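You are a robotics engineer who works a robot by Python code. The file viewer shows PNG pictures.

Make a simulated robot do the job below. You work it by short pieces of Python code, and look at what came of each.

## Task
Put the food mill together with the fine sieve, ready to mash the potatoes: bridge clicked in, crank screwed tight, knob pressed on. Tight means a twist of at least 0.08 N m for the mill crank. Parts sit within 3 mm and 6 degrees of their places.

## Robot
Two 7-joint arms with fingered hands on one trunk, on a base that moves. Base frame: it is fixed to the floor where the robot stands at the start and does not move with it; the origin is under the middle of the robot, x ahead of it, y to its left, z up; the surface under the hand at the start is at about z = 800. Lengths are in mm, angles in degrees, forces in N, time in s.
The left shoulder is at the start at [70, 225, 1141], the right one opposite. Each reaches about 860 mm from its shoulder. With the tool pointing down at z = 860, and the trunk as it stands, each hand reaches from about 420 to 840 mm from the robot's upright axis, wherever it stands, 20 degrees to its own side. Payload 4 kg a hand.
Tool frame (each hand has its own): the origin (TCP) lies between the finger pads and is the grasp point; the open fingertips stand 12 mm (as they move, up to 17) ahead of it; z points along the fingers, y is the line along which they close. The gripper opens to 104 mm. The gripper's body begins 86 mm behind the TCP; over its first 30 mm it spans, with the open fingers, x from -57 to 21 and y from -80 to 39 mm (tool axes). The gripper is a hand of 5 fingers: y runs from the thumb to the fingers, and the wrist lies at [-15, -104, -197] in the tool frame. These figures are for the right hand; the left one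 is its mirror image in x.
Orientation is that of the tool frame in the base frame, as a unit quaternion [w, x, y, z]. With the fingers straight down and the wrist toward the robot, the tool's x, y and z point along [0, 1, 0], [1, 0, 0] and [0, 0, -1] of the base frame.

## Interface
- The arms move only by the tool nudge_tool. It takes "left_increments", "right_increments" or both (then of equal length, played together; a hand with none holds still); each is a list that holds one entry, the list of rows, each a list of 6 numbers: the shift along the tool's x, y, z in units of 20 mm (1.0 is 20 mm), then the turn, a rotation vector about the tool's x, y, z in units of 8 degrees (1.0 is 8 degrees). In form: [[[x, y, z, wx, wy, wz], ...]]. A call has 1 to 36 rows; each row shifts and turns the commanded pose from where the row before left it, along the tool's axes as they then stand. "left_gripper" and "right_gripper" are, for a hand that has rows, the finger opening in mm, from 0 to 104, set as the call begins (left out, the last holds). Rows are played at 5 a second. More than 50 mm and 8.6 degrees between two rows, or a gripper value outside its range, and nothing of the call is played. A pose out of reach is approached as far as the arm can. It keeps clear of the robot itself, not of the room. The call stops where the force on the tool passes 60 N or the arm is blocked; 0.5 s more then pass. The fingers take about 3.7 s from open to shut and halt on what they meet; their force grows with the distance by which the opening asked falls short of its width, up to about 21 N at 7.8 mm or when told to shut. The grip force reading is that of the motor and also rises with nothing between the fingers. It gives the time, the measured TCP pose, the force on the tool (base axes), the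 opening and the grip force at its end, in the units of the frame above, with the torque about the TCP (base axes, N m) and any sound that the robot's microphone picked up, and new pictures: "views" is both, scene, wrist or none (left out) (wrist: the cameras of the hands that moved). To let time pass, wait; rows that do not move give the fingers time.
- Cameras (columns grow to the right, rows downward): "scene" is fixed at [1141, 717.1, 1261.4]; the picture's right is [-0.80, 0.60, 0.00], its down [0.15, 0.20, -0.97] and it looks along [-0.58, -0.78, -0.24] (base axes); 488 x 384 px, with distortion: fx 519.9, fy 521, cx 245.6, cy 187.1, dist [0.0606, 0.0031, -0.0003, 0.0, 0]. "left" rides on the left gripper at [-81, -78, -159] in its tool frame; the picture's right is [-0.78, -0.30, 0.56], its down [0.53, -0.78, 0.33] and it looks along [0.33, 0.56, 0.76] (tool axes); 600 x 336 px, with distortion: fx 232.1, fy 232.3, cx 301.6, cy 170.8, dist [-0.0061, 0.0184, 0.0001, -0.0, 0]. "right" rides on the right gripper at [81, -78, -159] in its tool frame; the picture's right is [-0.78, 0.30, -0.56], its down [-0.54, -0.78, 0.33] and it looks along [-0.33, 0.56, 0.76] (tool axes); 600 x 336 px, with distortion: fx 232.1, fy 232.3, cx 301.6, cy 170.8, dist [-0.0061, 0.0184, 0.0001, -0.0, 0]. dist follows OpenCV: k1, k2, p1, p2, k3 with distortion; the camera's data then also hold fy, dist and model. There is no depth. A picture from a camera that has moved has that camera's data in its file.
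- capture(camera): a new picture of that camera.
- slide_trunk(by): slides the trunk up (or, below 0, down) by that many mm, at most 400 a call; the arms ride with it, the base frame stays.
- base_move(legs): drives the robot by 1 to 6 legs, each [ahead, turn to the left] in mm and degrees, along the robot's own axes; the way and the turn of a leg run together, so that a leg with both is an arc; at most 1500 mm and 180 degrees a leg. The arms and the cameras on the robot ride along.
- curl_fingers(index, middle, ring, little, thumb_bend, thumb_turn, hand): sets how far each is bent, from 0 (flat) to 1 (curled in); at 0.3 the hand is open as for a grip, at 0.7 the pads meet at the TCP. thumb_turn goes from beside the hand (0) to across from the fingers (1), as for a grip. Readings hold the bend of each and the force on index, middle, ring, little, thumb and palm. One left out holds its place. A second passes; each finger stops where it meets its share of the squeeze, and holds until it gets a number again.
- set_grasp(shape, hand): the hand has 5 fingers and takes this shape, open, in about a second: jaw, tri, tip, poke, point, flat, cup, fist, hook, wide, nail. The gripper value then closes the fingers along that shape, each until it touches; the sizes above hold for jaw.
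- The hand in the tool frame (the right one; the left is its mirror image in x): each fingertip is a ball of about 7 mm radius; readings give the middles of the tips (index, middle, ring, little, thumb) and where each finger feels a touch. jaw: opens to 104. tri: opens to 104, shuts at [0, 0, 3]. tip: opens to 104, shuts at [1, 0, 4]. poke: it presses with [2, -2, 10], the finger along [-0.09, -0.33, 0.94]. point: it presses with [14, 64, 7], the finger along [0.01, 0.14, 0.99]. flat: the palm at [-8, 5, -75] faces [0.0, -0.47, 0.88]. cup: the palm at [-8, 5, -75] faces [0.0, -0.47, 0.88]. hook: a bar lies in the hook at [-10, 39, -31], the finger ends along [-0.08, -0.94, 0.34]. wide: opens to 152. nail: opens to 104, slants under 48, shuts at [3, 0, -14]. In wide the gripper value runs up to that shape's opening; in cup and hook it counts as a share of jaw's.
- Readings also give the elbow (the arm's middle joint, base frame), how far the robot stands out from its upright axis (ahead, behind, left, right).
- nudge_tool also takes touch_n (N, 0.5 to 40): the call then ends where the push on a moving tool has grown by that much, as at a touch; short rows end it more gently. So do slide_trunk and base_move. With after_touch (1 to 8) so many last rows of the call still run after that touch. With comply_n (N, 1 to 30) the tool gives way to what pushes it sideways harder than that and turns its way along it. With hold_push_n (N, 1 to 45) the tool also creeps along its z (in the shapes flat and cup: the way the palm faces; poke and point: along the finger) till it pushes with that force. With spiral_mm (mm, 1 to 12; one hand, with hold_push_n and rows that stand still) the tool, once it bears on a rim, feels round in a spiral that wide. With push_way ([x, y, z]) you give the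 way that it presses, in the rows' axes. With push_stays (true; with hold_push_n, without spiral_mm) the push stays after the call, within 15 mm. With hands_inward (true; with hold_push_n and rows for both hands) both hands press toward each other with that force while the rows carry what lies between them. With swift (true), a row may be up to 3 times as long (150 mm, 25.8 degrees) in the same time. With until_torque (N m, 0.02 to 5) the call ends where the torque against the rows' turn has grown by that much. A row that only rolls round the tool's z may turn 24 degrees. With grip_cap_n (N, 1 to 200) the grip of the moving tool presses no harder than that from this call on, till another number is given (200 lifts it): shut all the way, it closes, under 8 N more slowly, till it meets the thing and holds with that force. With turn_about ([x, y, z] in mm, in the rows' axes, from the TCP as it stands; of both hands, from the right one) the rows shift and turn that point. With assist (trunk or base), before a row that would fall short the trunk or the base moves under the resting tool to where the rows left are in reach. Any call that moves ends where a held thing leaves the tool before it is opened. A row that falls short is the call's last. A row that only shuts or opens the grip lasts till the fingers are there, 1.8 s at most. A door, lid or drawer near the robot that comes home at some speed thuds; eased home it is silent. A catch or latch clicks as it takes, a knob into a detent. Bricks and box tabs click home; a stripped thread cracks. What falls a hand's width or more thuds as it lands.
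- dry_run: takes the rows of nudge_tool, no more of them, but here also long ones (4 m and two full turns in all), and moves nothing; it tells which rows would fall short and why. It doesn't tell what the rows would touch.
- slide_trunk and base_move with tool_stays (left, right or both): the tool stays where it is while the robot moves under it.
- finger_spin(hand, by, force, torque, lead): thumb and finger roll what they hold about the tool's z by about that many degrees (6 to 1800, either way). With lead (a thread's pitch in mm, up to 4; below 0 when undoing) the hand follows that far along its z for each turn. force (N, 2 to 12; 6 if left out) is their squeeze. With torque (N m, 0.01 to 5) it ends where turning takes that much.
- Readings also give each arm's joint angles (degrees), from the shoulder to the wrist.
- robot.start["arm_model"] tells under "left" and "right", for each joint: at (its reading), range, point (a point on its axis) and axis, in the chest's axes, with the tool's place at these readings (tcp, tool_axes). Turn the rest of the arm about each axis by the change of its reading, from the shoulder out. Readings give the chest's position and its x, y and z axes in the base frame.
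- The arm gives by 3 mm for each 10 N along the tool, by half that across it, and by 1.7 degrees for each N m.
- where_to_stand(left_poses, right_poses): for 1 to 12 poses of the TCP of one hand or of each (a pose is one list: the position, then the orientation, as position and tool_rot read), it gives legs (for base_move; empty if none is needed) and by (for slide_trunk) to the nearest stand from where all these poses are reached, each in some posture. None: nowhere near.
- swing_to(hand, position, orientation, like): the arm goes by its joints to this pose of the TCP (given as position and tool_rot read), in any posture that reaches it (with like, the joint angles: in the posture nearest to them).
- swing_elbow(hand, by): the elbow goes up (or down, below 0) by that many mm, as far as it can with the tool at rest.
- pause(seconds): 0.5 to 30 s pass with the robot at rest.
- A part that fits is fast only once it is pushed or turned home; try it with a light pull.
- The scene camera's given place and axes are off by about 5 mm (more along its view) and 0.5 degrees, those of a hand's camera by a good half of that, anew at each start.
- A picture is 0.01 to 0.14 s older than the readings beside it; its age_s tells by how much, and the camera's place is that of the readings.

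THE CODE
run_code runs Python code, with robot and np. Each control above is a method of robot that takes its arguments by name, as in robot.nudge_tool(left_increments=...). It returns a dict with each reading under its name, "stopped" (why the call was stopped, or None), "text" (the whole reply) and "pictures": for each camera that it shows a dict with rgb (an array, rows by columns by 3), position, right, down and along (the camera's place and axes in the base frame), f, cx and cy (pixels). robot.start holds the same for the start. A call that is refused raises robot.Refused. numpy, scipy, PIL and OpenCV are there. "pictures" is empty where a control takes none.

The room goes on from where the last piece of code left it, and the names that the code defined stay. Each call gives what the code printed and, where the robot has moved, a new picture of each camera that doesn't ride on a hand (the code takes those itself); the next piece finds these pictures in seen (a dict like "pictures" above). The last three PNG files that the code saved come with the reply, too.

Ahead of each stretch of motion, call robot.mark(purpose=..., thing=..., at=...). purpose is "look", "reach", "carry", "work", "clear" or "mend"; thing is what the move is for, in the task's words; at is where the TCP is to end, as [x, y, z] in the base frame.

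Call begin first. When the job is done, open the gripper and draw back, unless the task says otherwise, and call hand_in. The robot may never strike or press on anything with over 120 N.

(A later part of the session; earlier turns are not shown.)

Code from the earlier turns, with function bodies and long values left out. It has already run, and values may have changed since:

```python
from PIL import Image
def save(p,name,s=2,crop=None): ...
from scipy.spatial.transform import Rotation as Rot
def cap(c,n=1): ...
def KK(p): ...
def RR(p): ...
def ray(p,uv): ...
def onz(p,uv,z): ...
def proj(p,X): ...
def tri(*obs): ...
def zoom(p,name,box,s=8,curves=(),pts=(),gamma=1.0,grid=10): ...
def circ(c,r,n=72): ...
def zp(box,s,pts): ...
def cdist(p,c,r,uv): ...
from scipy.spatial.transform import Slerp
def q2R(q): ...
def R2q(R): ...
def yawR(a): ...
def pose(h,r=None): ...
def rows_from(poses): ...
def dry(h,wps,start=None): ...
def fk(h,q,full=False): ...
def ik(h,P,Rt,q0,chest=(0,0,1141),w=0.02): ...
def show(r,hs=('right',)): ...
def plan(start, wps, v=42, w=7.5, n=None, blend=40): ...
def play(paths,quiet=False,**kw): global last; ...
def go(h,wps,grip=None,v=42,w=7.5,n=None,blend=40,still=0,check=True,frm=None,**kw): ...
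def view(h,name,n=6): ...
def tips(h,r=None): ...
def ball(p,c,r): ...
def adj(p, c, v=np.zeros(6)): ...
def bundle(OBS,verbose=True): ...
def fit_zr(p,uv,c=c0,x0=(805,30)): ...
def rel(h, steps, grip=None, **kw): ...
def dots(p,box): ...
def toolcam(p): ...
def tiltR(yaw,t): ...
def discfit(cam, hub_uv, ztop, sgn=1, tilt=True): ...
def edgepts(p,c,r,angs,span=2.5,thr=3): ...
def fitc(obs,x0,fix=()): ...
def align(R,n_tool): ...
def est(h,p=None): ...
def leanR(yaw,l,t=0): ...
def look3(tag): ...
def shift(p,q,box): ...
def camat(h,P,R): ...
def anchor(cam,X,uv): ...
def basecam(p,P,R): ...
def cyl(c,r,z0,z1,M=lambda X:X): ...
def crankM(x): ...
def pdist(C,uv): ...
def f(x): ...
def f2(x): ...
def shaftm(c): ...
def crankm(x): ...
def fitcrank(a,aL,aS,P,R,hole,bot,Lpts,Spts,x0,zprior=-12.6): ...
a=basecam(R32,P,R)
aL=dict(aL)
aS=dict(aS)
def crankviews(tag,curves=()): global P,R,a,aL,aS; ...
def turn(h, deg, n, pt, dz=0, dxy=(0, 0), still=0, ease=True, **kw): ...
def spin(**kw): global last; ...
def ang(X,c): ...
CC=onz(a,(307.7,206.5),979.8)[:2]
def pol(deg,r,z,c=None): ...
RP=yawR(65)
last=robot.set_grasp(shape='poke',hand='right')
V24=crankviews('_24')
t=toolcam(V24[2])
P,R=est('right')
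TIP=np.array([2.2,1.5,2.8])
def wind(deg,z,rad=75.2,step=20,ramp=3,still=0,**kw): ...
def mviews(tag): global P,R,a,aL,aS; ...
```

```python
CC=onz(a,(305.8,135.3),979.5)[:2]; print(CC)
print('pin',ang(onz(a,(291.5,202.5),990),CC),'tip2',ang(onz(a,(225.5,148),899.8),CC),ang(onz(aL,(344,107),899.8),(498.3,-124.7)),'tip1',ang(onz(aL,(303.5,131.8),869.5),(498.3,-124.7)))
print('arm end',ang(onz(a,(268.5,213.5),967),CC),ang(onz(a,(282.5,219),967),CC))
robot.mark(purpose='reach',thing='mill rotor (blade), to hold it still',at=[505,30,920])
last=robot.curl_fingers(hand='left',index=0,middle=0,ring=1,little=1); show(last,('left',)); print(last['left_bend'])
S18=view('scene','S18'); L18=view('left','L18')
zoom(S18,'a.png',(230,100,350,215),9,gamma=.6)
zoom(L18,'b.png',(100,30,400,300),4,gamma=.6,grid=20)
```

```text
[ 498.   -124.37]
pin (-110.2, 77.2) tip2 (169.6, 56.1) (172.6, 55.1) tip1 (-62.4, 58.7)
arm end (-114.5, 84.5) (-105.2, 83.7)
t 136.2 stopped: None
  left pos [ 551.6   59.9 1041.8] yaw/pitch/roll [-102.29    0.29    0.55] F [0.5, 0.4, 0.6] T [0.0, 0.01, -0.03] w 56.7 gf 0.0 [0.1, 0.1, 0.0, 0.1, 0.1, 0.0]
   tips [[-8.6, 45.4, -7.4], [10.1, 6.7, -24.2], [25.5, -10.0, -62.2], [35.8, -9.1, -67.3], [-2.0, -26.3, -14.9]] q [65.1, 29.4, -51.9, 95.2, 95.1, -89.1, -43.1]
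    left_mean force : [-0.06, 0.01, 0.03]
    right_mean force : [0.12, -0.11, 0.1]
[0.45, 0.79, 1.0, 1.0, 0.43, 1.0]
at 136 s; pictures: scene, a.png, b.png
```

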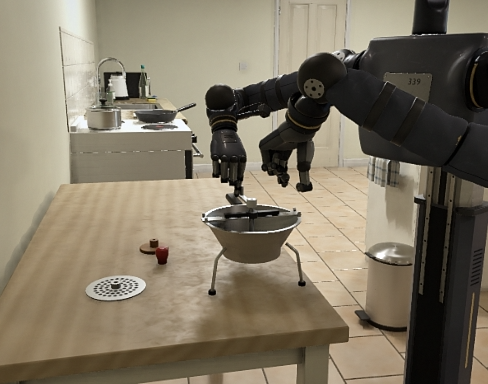

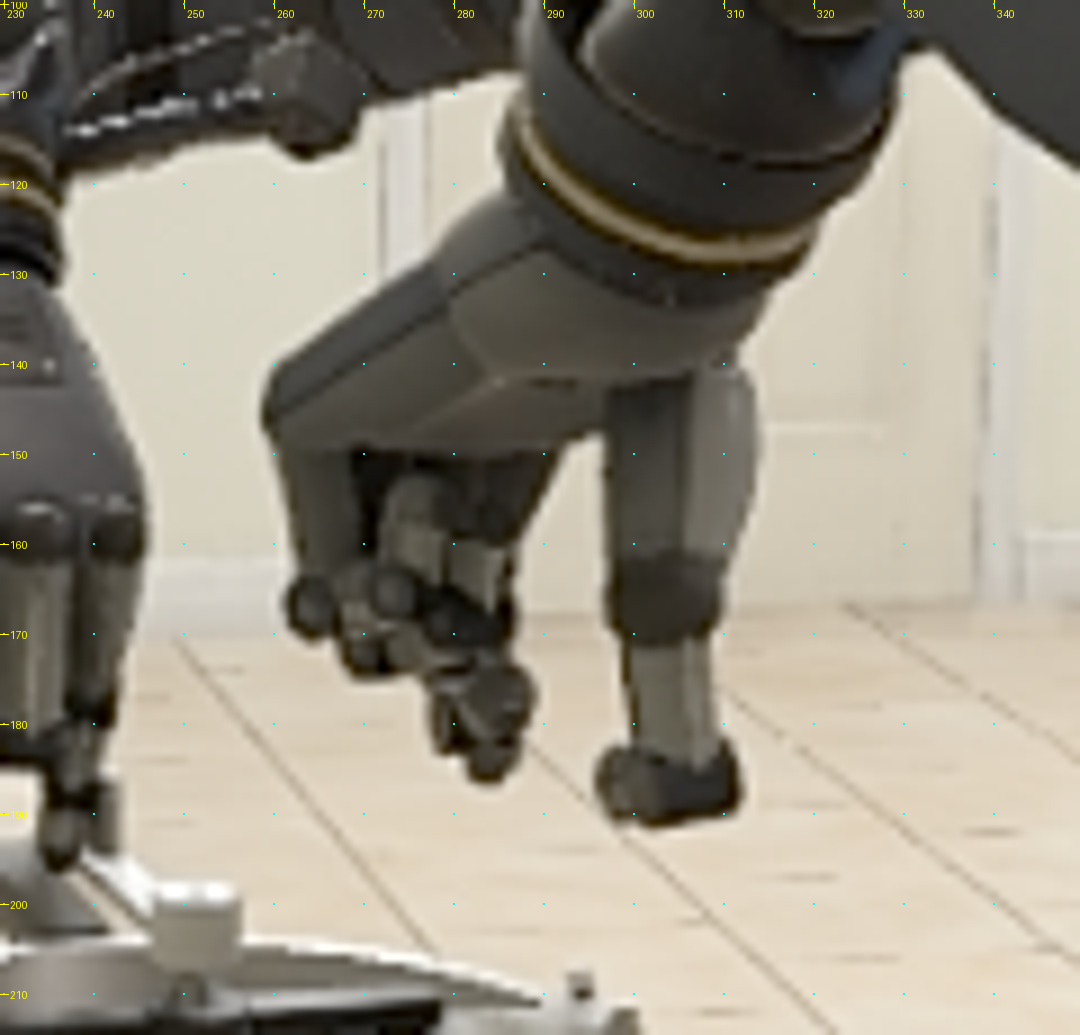

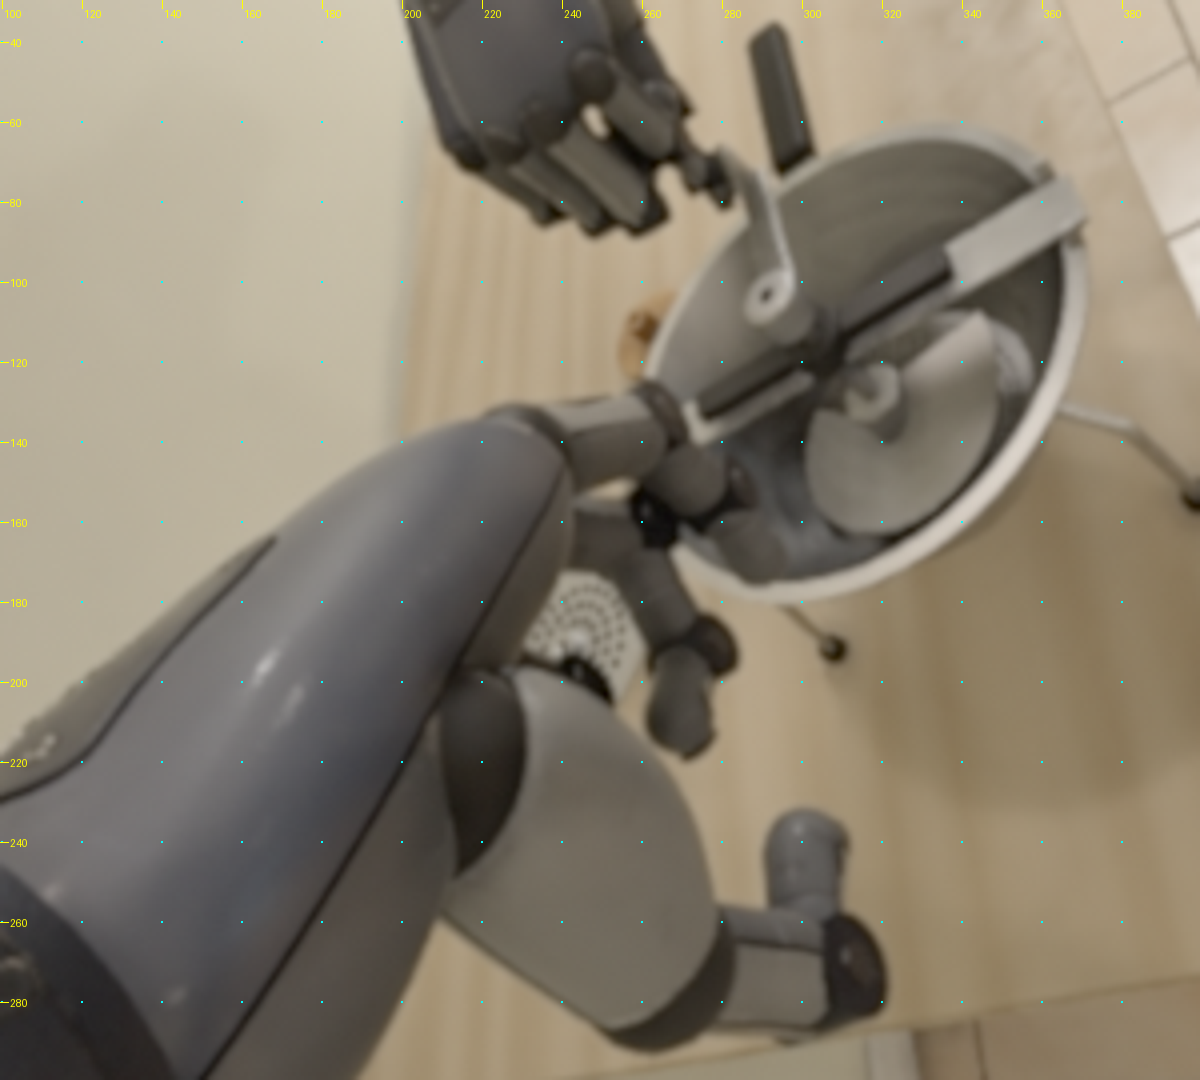

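```python
def windpath(deg,z,rad=75.2,step=20,ramp=3,Rto=None,frm=None):
    P,R=frm or est('right'); t0=P+R.apply(TIP); a0,r0=ang(t0,CC)
    n=int(np.ceil(abs(deg)/step))+ramp-1
    sp=np.minimum(1,np.minimum(np.arange(1,n+1),np.arange(n,0,-1))/ramp); fr=np.r_[0,np.cumsum(sp)]/sp.sum(); ps=[(P,R)]
    sl=Slerp([0,1],Rot.concatenate([R,Rto if Rto is not None else R]))
    for i,u in enumerate(fr[1:]):
        k=min(1,(i+1)/min(3,n)); Ri=sl(min(u,1)); ps.append((pol(a0+deg*u,r0+(rad-r0)*k,t0[2]+(z-t0[2])*k)-Ri.apply(TIP),Ri))
    return ps
def wind(deg,z,rad=75.2,step=20,ramp=3,still=0,Rto=None,**kw):
    ps=windpath(deg,z,rad,step,ramp,Rto); ps+=[ps[-1]]*still
    d=robot.dry_run(right_increments=[rows_from(ps)])
    if 'every row is in reach' not in d['text']: print(d['text']); raise RuntimeError('reach')
    r=play({'right':ps},**kw); P,R=est('right'); print('finger',ang(P+R.apply(TIP),CC),(P+R.apply(TIP))[2]); return r
robot.mark(purpose='work',thing='crank',at=[float(v) for v in pol(-156,76,978)])
r=wind(-55,976,rad=76,step=6,Rto=tiltR(68,17))
print(last['left_bend'],last['left_fingertips'])
V26=mviews('_26')
```

```text
t 139.1 stopped: None
  right pos [ 430.3 -156.1  978.1] yaw/pitch/roll [ 68.04 -16.85  -0.48] F [-0.2, -0.8, -0.2] T [0.0, 0.0, 0.01] w 0.2 gf 0.1 [0.0, 0.0, 0.0, 0.0, 0.0, 0.1]
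   tips [[2.0, 0.7, 2.8], [-7.8, -4.1, -46.9], [-24.4, -7.8, -54.3], [-36.8, -8.3, -61.5], [5.4, -3.5, -41.1]] q [31.8, 78.4, -48.4, 135.3, 91.8, -34.6, -25.7]
    right joints allow a turn about the tool's z of : [10.0, -200.0]
finger (-156.4, 74.9) 976.7307384741534
[0.03, 0.19, 1.0, 1.0, 0.46, 1.0] [[-11.9, 92.6, -22.5], [10.2, 78.6, -7.3], [25.5, -10.0, -62.2], [35.8, -9.1, -67.3], [-2.0, -26.3, -14.9]]
at 139 s; pictures: scene, a.png, b.png
```

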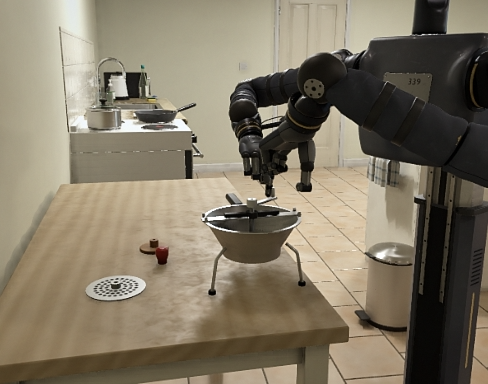

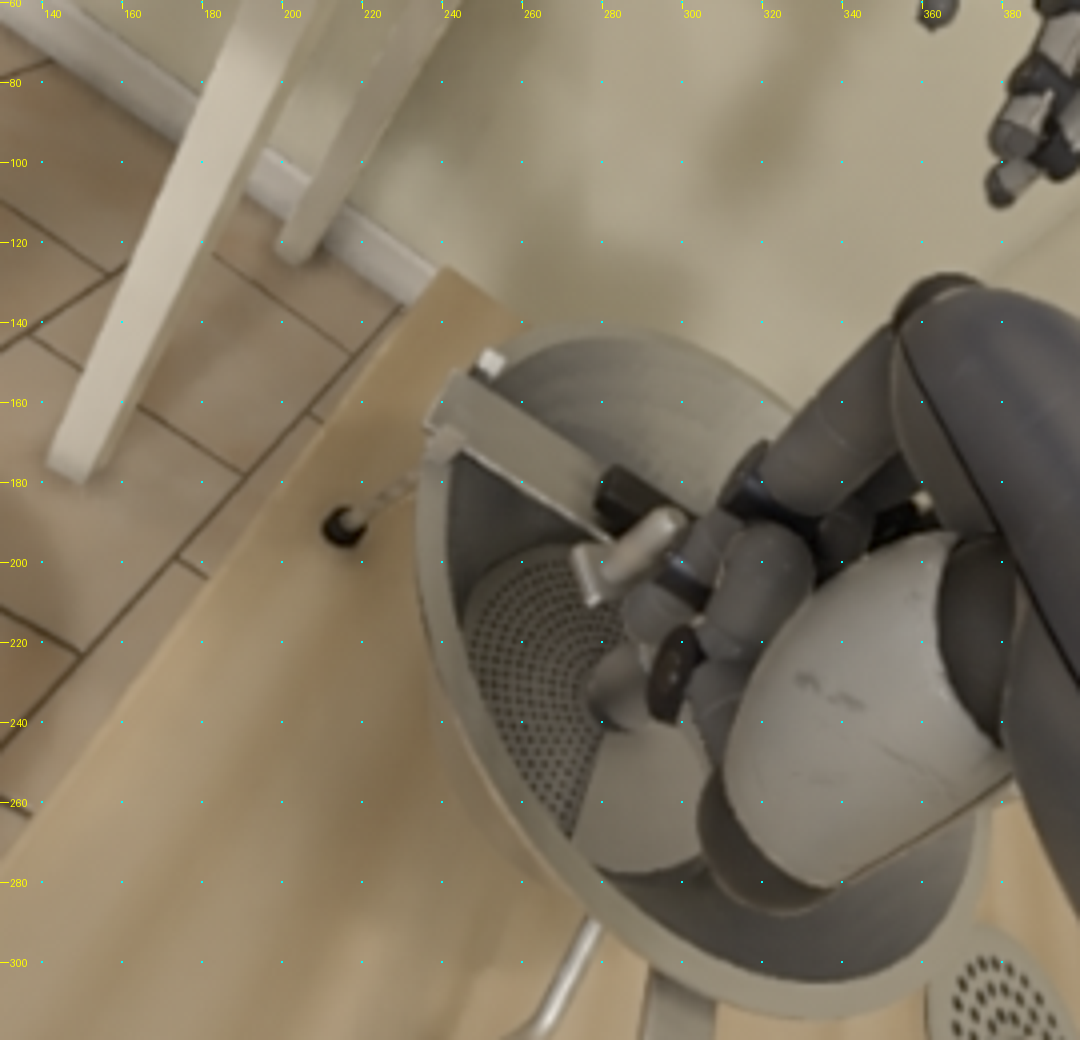

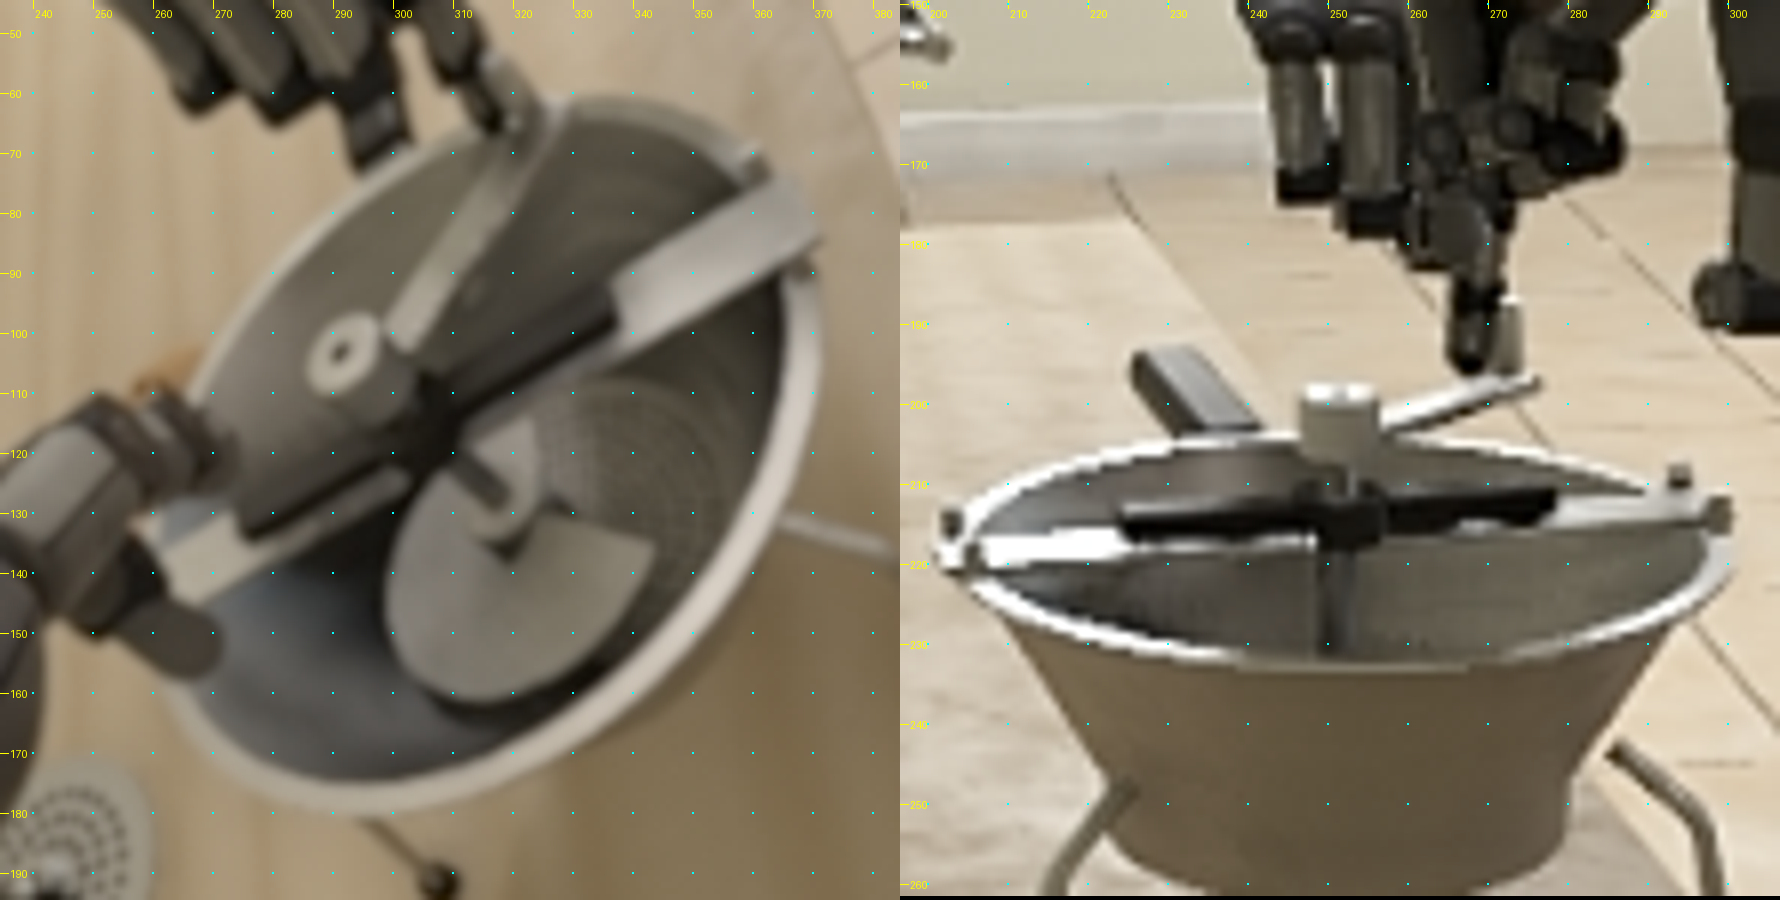

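```python
print('tip2',ang(onz(aL,(343.7,135.3),899.8),(498.3,-124.7)),'pin',ang(onz(aL,(316,55.5),989.5),(498.3,-124.7)))
def onx(t,uv,x):
    o,d=ray(t,uv); return o+d*(x-o[0])/d[0]
t=toolcam(V26[0])
print(last['left_fingertips'],proj(t,last['left_fingertips']))
zoom(t,'a.png',(200,85,310,215),9,gamma=.6,curves=[ball(t,np.array(x),7) for x in last['left_fingertips']])
zoom(toolcam(L18),'b.png',(200,105,310,235),9,gamma=.6)
zoom(a,'c.png',(330,0,480,130),8,gamma=.6)
for nm,uv in (('mcp',(230,142)),('pip18',(262,136)),('dip18',(280,154)),('pip0',(254,120)),('dip0',(263,120))): print(nm,onx(t,uv,-12))
```

```text
tip2 (113.8, 53.3) pin (-165.6, 74.1)
[[-11.9, 92.6, -22.5], [10.2, 78.6, -7.3], [25.5, -10.0, -62.2], [35.8, -9.1, -67.3], [-2.0, -26.3, -14.9]] [[268.79 118.87]
 [265.78 148.99]
 [219.58 228.87]
 [202.08 233.77]
 [302.18 241.9 ]]
mcp [-12.    26.5  -80.07]
pip18 [-12.    55.69 -42.97]
dip18 [-12.    46.36 -23.58]
pip0 [-12.    71.46 -47.94]
dip0 [-12.    82.2  -33.85]
at 139 s; pictures: a.png, b.png, c.png
```

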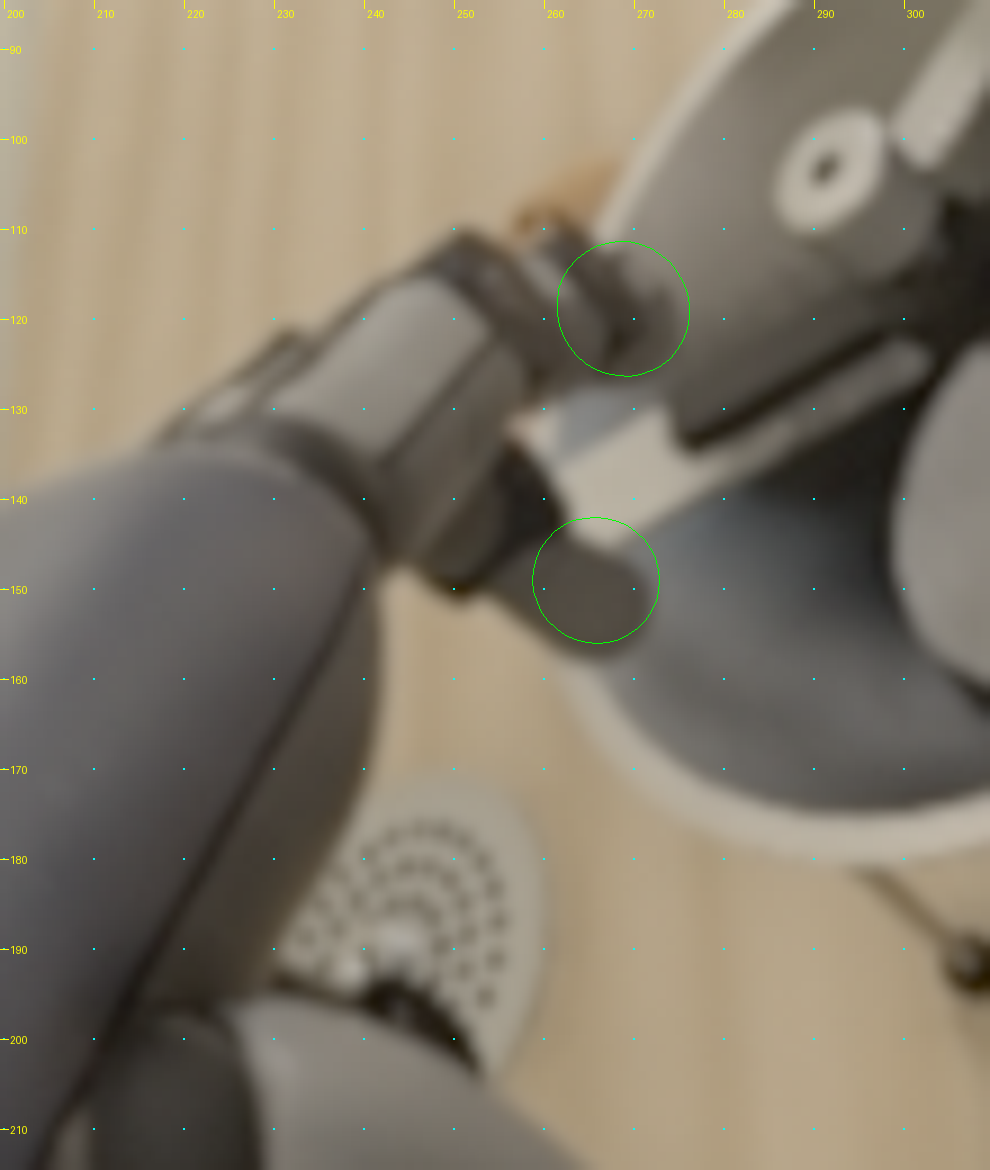

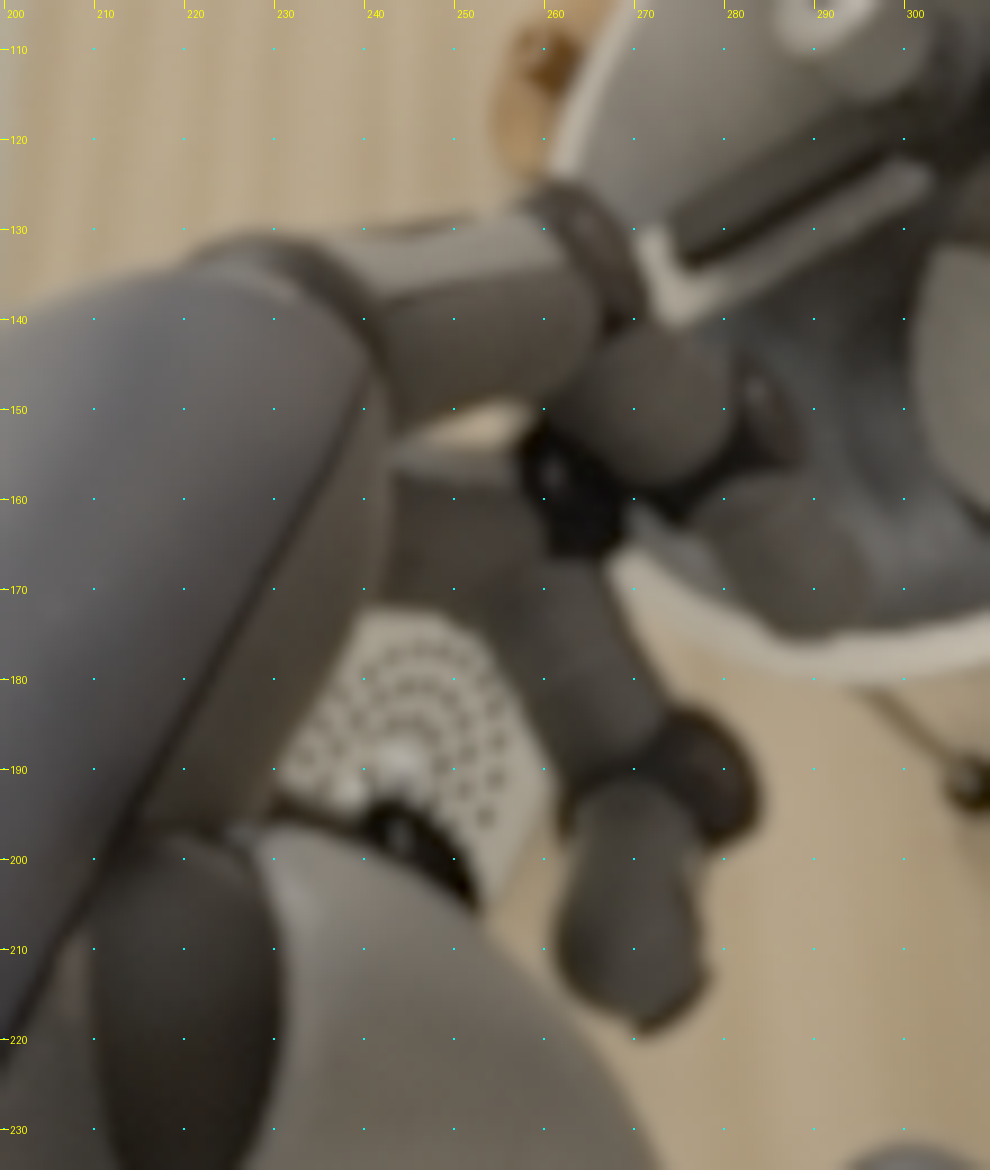

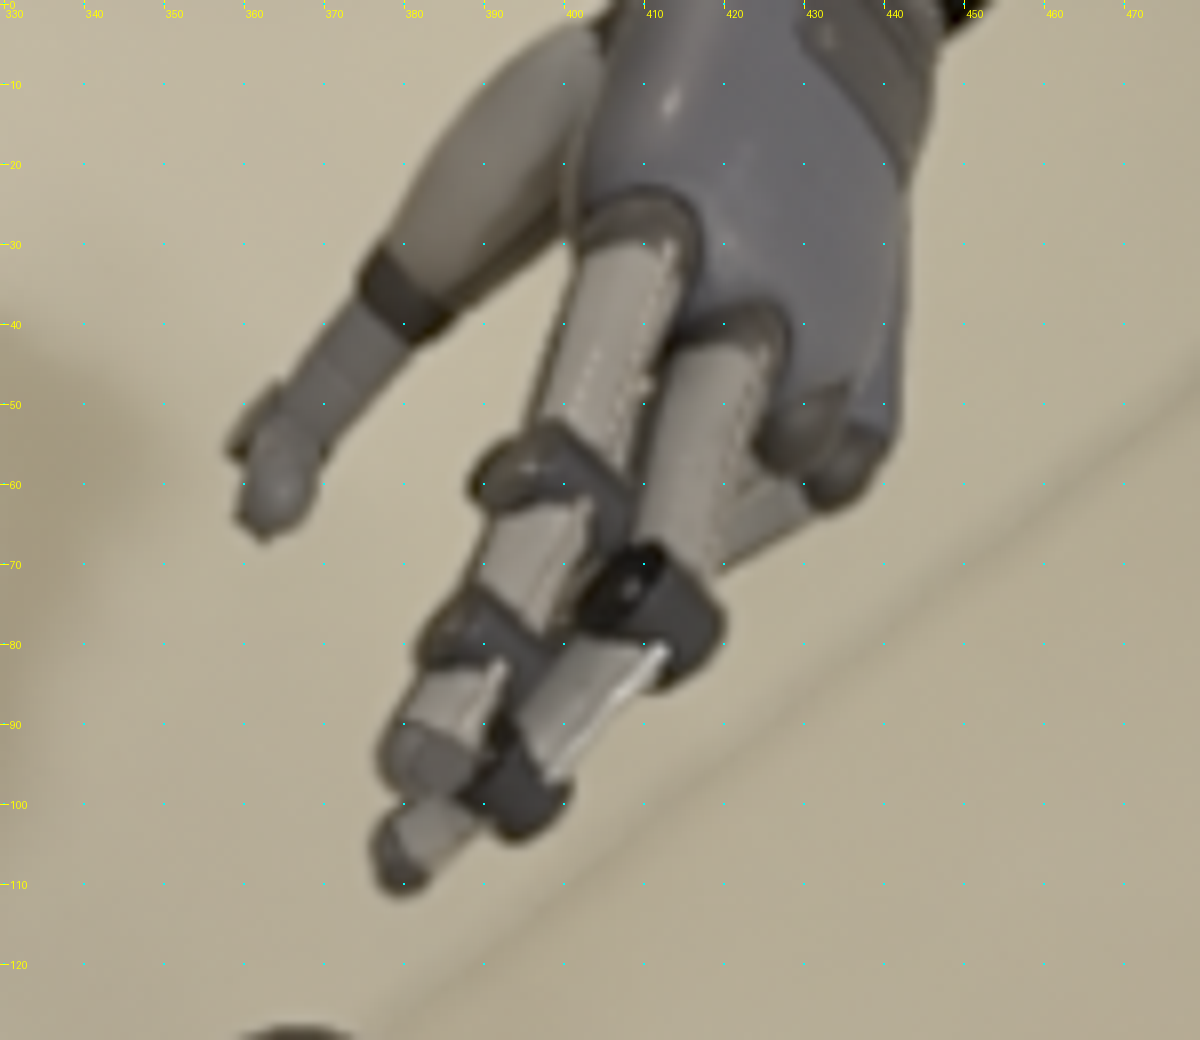

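```python
PHI=70; RL=tiltR(PHI-180,-10); LT=np.array([-1,99,-24.5])
robot.mark(purpose='reach',thing='mill rotor (blade), to hold it still',at=[float(v) for v in pol(PHI,46,902)-RL.apply(LT)])
r=go('left',[(pol(PHI,84,985)-RL.apply(LT),RL),(pol(PHI,68,932)-RL.apply(LT),RL)],frm=est('left'),v=25,blend=20)
L19,S19,R33=look3('_27'); PL,RLm=est('left',L19); print(PL,last['left_bend']); bl=basecam(L19,PL,RLm)
print([ (ang(PL+RLm.apply(x),CC),round((PL+RLm.apply(x))[2],1)) for x in last['left_fingertips']])
cur=[circ([*CC,938.5],98.7),circ([*CC,938.5],106),circ([*CC,979.3],11),circ([*CC,901.5],13)]
zoom(bl,'a.png',(160,20,400,240),5,gamma=.6,curves=cur)
zoom(basecam(R33,*est('right',R33)),'b.png',(270,60,430,220),7,gamma=.6,curves=cur)
zoom(S19,'c.png',(200,130,330,260),8,gamma=.6)
```

```text
t 141.0 stopped: None
  left pos [555.5  33.4 923.3] yaw/pitch/roll [-110.04   10.07   -0.38] F [1.0, -0.1, 0.1] T [-0.04, 0.03, -0.02] w 107.7 gf 0.1 [0.1, 0.0, 0.0, 0.1, 0.0, 0.0]
   tips [[-12.6, 95.8, -25.2], [11.7, 103.0, -16.0], [25.5, -10.0, -62.2], [35.8, -9.1, -67.3], [-2.0, -26.3, -14.9]] q [60.2, 22.1, -62.4, 87.3, 83.2, -86.5, -53.0]
    left joints allow a turn about the tool's z of : [130.0, -120.0]
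[555.37  34.08 923.49] [0.0, 0.02, 1.0, 1.0, 0.46, 1.0]
[((80.4, 70.9), np.float64(931.6)), ((59.9, 65.3), np.float64(921.2)), ((61.3, 169.4), np.float64(986.3)), ((57.8, 169.6), np.float64(991.1)), ((70.6, 191.8), np.float64(942.8))]
at 141 s; pictures: scene, a.png, b.png, c.png
```

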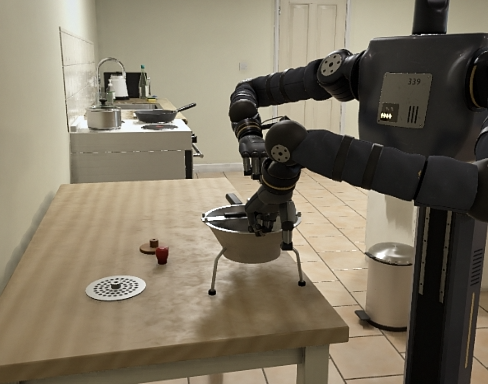

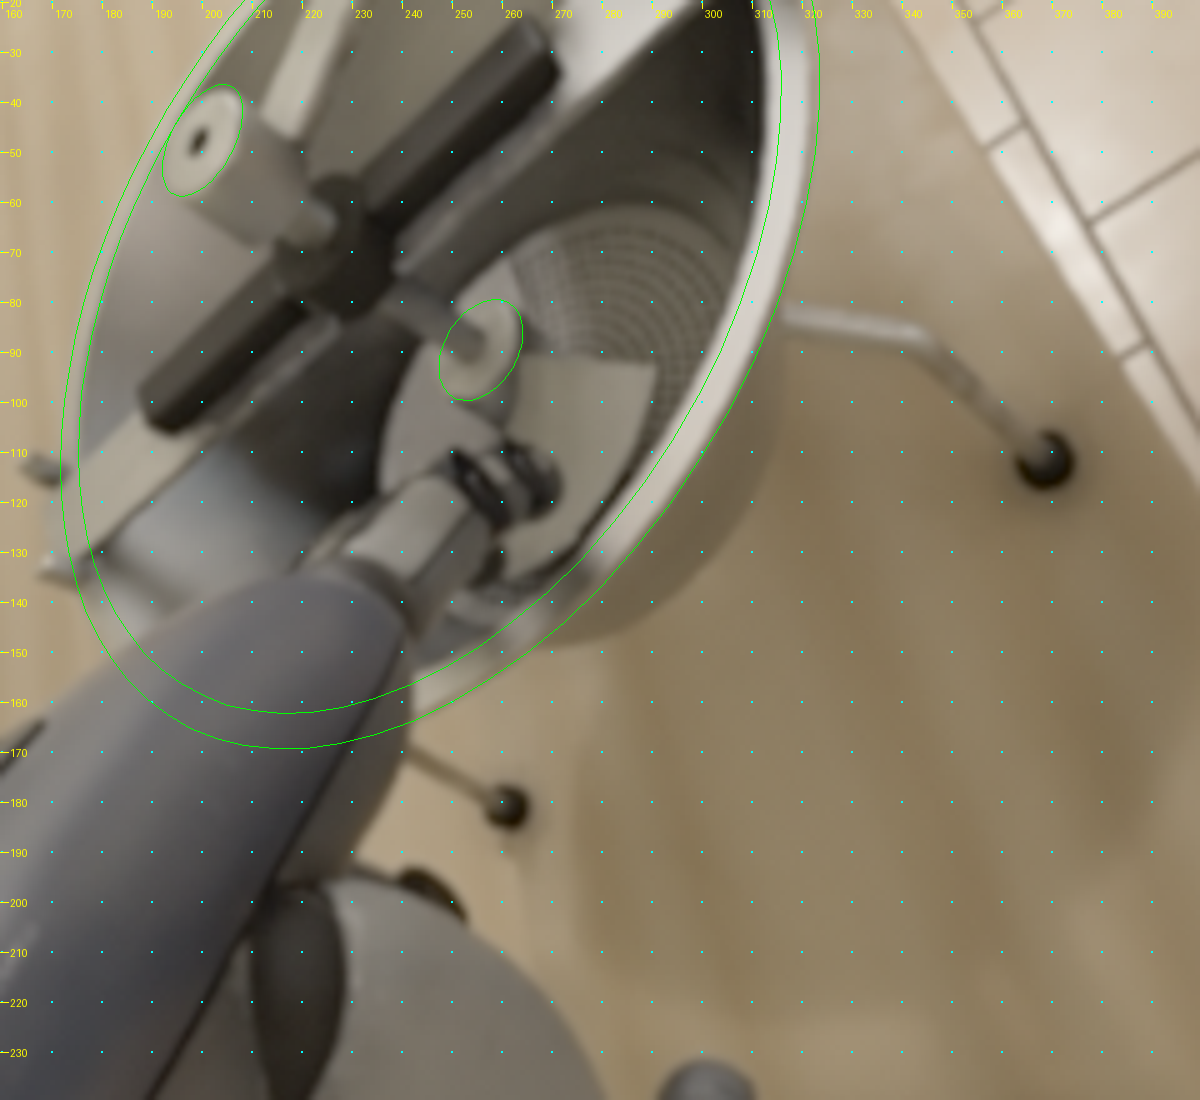

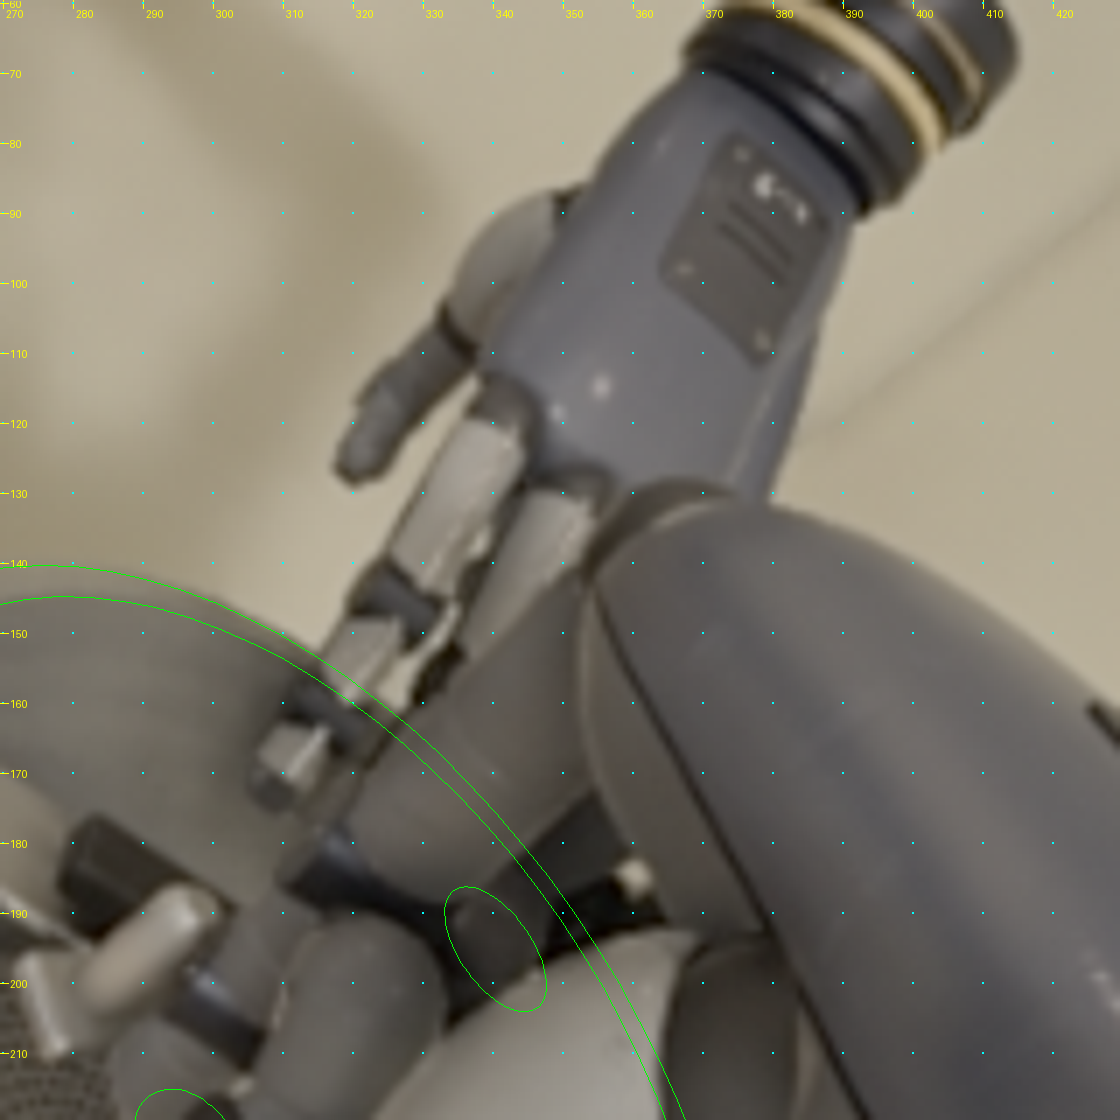

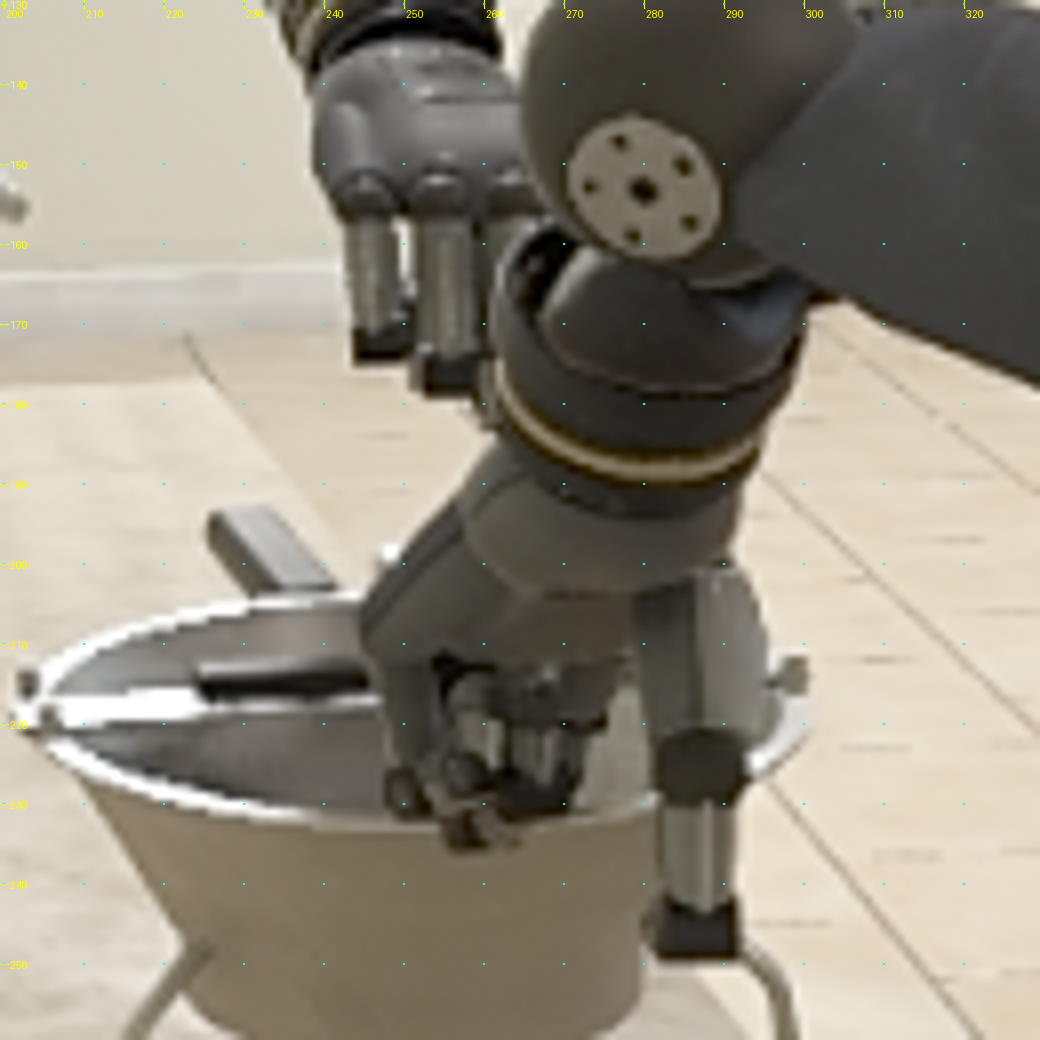

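```python
ar=basecam(R33,*est('right',R33))
def inleft(cam,uv,x):
    o,d=ray(cam,uv); o=RLm.inv().apply(o-PL); d=RLm.inv().apply(d); return o+d*(x-o[0])/d[0]
J={}
for nm,uvR,uvL in (('mcp',(339.5,118),(229,143)),('pip',(326.3,146.8),(249.5,121)),('dip',(315.8,162.5),(259.5,118)),('tip',(309.5,171),(265.5,116))):
    X,e=tri((ar,uvR),(bl,uvL)); J[nm]=RLm.inv().apply(X-PL); print(nm,J[nm],e,inleft(ar,uvR,-12.6))
print(proj(ar,PL+RLm.apply(last['left_fingertips'][0])))
rimL=fitc([(bl,edgepts(bl,[*CC,938.5],98,np.r_[np.arange(88,140,2),np.arange(-110,-45,3),np.arange(-5,20,3)],3))],[*CC,938.5,98.5],fix=(2,)); print(rimL)
```

```text
mcp [-12.49  25.91 -79.57] [array([1. , 0.1]), array([ 2.3, -0.4])] [-12.6   23.9  -77.45]
pip [-10.67  66.49 -54.11] [array([-0.6, -0.1]), array([-1.1,  0.2])] [-12.6   71.33 -58.42]
dip [ -9.9   85.28 -35.8 ] [array([-0.2, -0.1]), array([-0.4,  0.1])] [-12.6   90.32 -40.72]
tip [-10.53  95.8  -25.26] [array([-0.3, -0.1]), array([-0.4,  0.1])] [-12.6   99.71 -29.53]
[[308.08 170.19]]
(array([ 498.91, -125.25,  938.5 ,   97.61]), 52, 0.25)
at 141 s; pictures: none, as the robot has not moved
```

```python
CL=np.array([498.5,-124.8])
IDX=np.array([(-12.6,25,-78),(-12,67,-54),(-12,85,-36),(-12,95.8,-25.2)]); MID=np.array([(10.5,30,-76),(11,74,-50),(11.3,93.5,-30),(11.5,105,-18)])
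def dens(F): return np.concatenate([np.linspace(a_,b_,25) for a_,b_ in zip(F[:-1],F[1:])])
def clr(Pp,Rr,F):
    X=Pp+Rr.apply(dens(F)); r_=np.hypot(*(X[:,:2]-CL).T)
    return round(np.hypot(r_-98,X[:,2]-938.5).min()-9,1),round(np.hypot(r_-84,X[:,2]-960).min()-9,1)
def lpose(rt,pitch,lat=8,zt=900,phi=70):
    Rr=tiltR(phi-180,-pitch); e=np.array([np.cos(np.radians(phi)),np.sin(np.radians(phi)),0]); tx=Rr.apply([1,0,0])
    return np.r_[CL,zt]+e*np.sqrt(rt**2-lat**2)+tx*lat-Rr.apply(MID[-1]),Rr
for rt in (42,45,48,50):
    for pitch in (3,5,7,9,11):
        Pp,Rr=lpose(rt,pitch); print(rt,pitch,'mid',clr(Pp,Rr,MID),'idx',clr(Pp,Rr,IDX))
```

```text
42 3 mid (np.float64(1.9), np.float64(5.7)) idx (np.float64(1.0), np.float64(6.7))
42 5 mid (np.float64(4.3), np.float64(3.3)) idx (np.float64(3.4), np.float64(4.3))
42 7 mid (np.float64(6.7), np.float64(0.9)) idx (np.float64(5.7), np.float64(1.9))
42 9 mid (np.float64(9.1), np.float64(-1.6)) idx (np.float64(8.0), np.float64(-0.5))
42 11 mid (np.float64(11.5), np.float64(-4.0)) idx (np.float64(10.3), np.float64(-2.9))
45 3 mid (np.float64(0.3), np.float64(7.4)) idx (np.float64(-0.6), np.float64(8.3))
45 5 mid (np.float64(2.6), np.float64(5.1)) idx (np.float64(1.6), np.float64(6.0))
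45 7 mid (np.float64(4.9), np.float64(2.7)) idx (np.float64(3.9), np.float64(3.7))
45 9 mid (np.float64(7.2), np.float64(0.3)) idx (np.float64(6.1), np.float64(1.4))
45 11 mid (np.float64(9.4), np.float64(-2.0)) idx (np.float64(8.4), np.float64(-0.9))
48 3 mid (np.float64(-1.4), np.float64(9.1)) idx (np.float64(-2.2), np.float64(9.9))
48 5 mid (np.float64(0.8), np.float64(6.9)) idx (np.float64(-0.1), np.float64(7.8))
48 7 mid (np.float64(3.0), np.float64(4.6)) idx (np.float64(2.1), np.float64(5.5))
48 9 mid (np.float64(5.2), np.float64(2.3)) idx (np.float64(4.2), np.float64(3.3))
48 11 mid (np.float64(7.4), np.float64(-0.0)) idx (np.float64(6.4), np.float64(1.1))
50 3 mid (np.float64(-2.5), np.float64(10.2)) idx (np.float64(-3.4), np.float64(11.0))
50 5 mid (np.float64(-0.4), np.float64(8.0)) idx (np.float64(-1.3), np.float64(8.9))
50 7 mid (np.float64(1.8), np.float64(5.8)) idx (np.float64(0.9), np.float64(6.7))
50 9 mid (np.float64(3.9), np.float64(3.6)) idx (np.float64(3.0), np.float64(4.6))
50 11 mid (np.float64(6.1), np.float64(1.3)) idx (np.float64(5.1), np.float64(2.3))
at 141 s; pictures: none, as the robot has not moved
```

```python
Pp,Rr=lpose(45,7,zt=903)
r=go('left',[(Pp,Rr)],frm=(PL,RLm),n=4,touch_n=3)
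robot.mark(purpose='work',thing='mill rotor (blade), to hold it still',at=[float(v) for v in Pp-[0,0,4]])
DW=[float(v) for v in Rr.inv().apply([0,0,-1.])]
r=rel('left',[(0,0,0)]*7,hold_push_n=5,push_way=DW,push_stays=True)
def lviews(tag):
    global PL,RLm,bl,ar
    l,s_,r_=look3(tag); PL,RLm=est('left',l); bl=basecam(l,PL,RLm); ar=basecam(r_,*est('right',r_))
    print('left',PL,[(ang(PL+RLm.apply(x),CL),round(float((PL+RLm.apply(x))[2]),1)) for x in last['left_fingertips'][:2]],'clr',clr(PL,RLm,MID),clr(PL,RLm,IDX))
    print('left F',last['left_contact_force'],last.get('left_mean force'),last['left_finger forces'],last.get('left_touch'))
    zoom(bl,'a.png',(150,0,350,190),6,gamma=.6)
    zoom(ar,'b.png',(180,50,440,310),4,gamma=.6,grid=20)
    return l,s_,r_
V28=lviews('_28')
```

```text
t 142.6 stopped: None
  left pos [545.3  17.1 898.3] yaw/pitch/roll [-109.97    6.86   -0.04] F [-0.3, -0.4, 0.6] T [0.03, -0.01, 0.02] w 107.7 gf 0.1 [0.0, 0.1, 0.1, 0.0, 0.1, 0.1]
   tips [[-12.6, 95.8, -25.2], [11.0, 106.7, -20.1], [25.5, -10.0, -62.2], [35.8, -9.1, -67.3], [-2.0, -26.3, -14.9]] q [56.7, 21.2, -62.5, 86.7, 82.4, -82.7, -54.5]
    left joints allow a turn about the tool's z of : [130.0, -130.0]
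t 144.5 stopped: None
  left pos [546.7  16.5 888.6] yaw/pitch/roll [-109.82    6.2     0.2 ] F [-0.4, -1.1, 4.2] T [-0.31, 0.12, 0.06] w 108.0 gf 2.8 [2.4, 2.8, 0.1, 0.0, 0.0, 0.1]
   tips [[-12.4, 96.2, -23.0], [9.5, 107.6, -19.5], [25.5, -10.0, -62.2], [35.8, -9.1, -67.3], [-2.0, -26.3, -14.9]] q [55.7, 21.2, -62.6, 85.8, 82.2, -81.6, -55.8]
    left_mean force : [0.15, 0.14, 1.72]
    left_still pressing with : 5
    left_touch : [[-12.4, 47.6, -57.3], [9.5, 107.5, -15.9], None, None, None]
    right_mean force : [0.05, -0.04, -0.05]
    left joints allow a turn about the tool's z of : [130.0, -140.0]
left [546.97  17.11 888.34] [((86.3, 54.0), 900.8), ((60.6, 41.4), 896.1)] clr (np.float64(0.3), np.float64(7.4)) (np.float64(-0.7), np.float64(8.4))
left F [-0.4, -1.1, 4.2] [0.15, 0.14, 1.72] [2.4, 2.8, 0.1, 0.0, 0.0, 0.1] [[-12.4, 47.6, -57.3], [9.5, 107.5, -15.9], None, None, None]
at 145 s; pictures: scene, a.png, b.png
```

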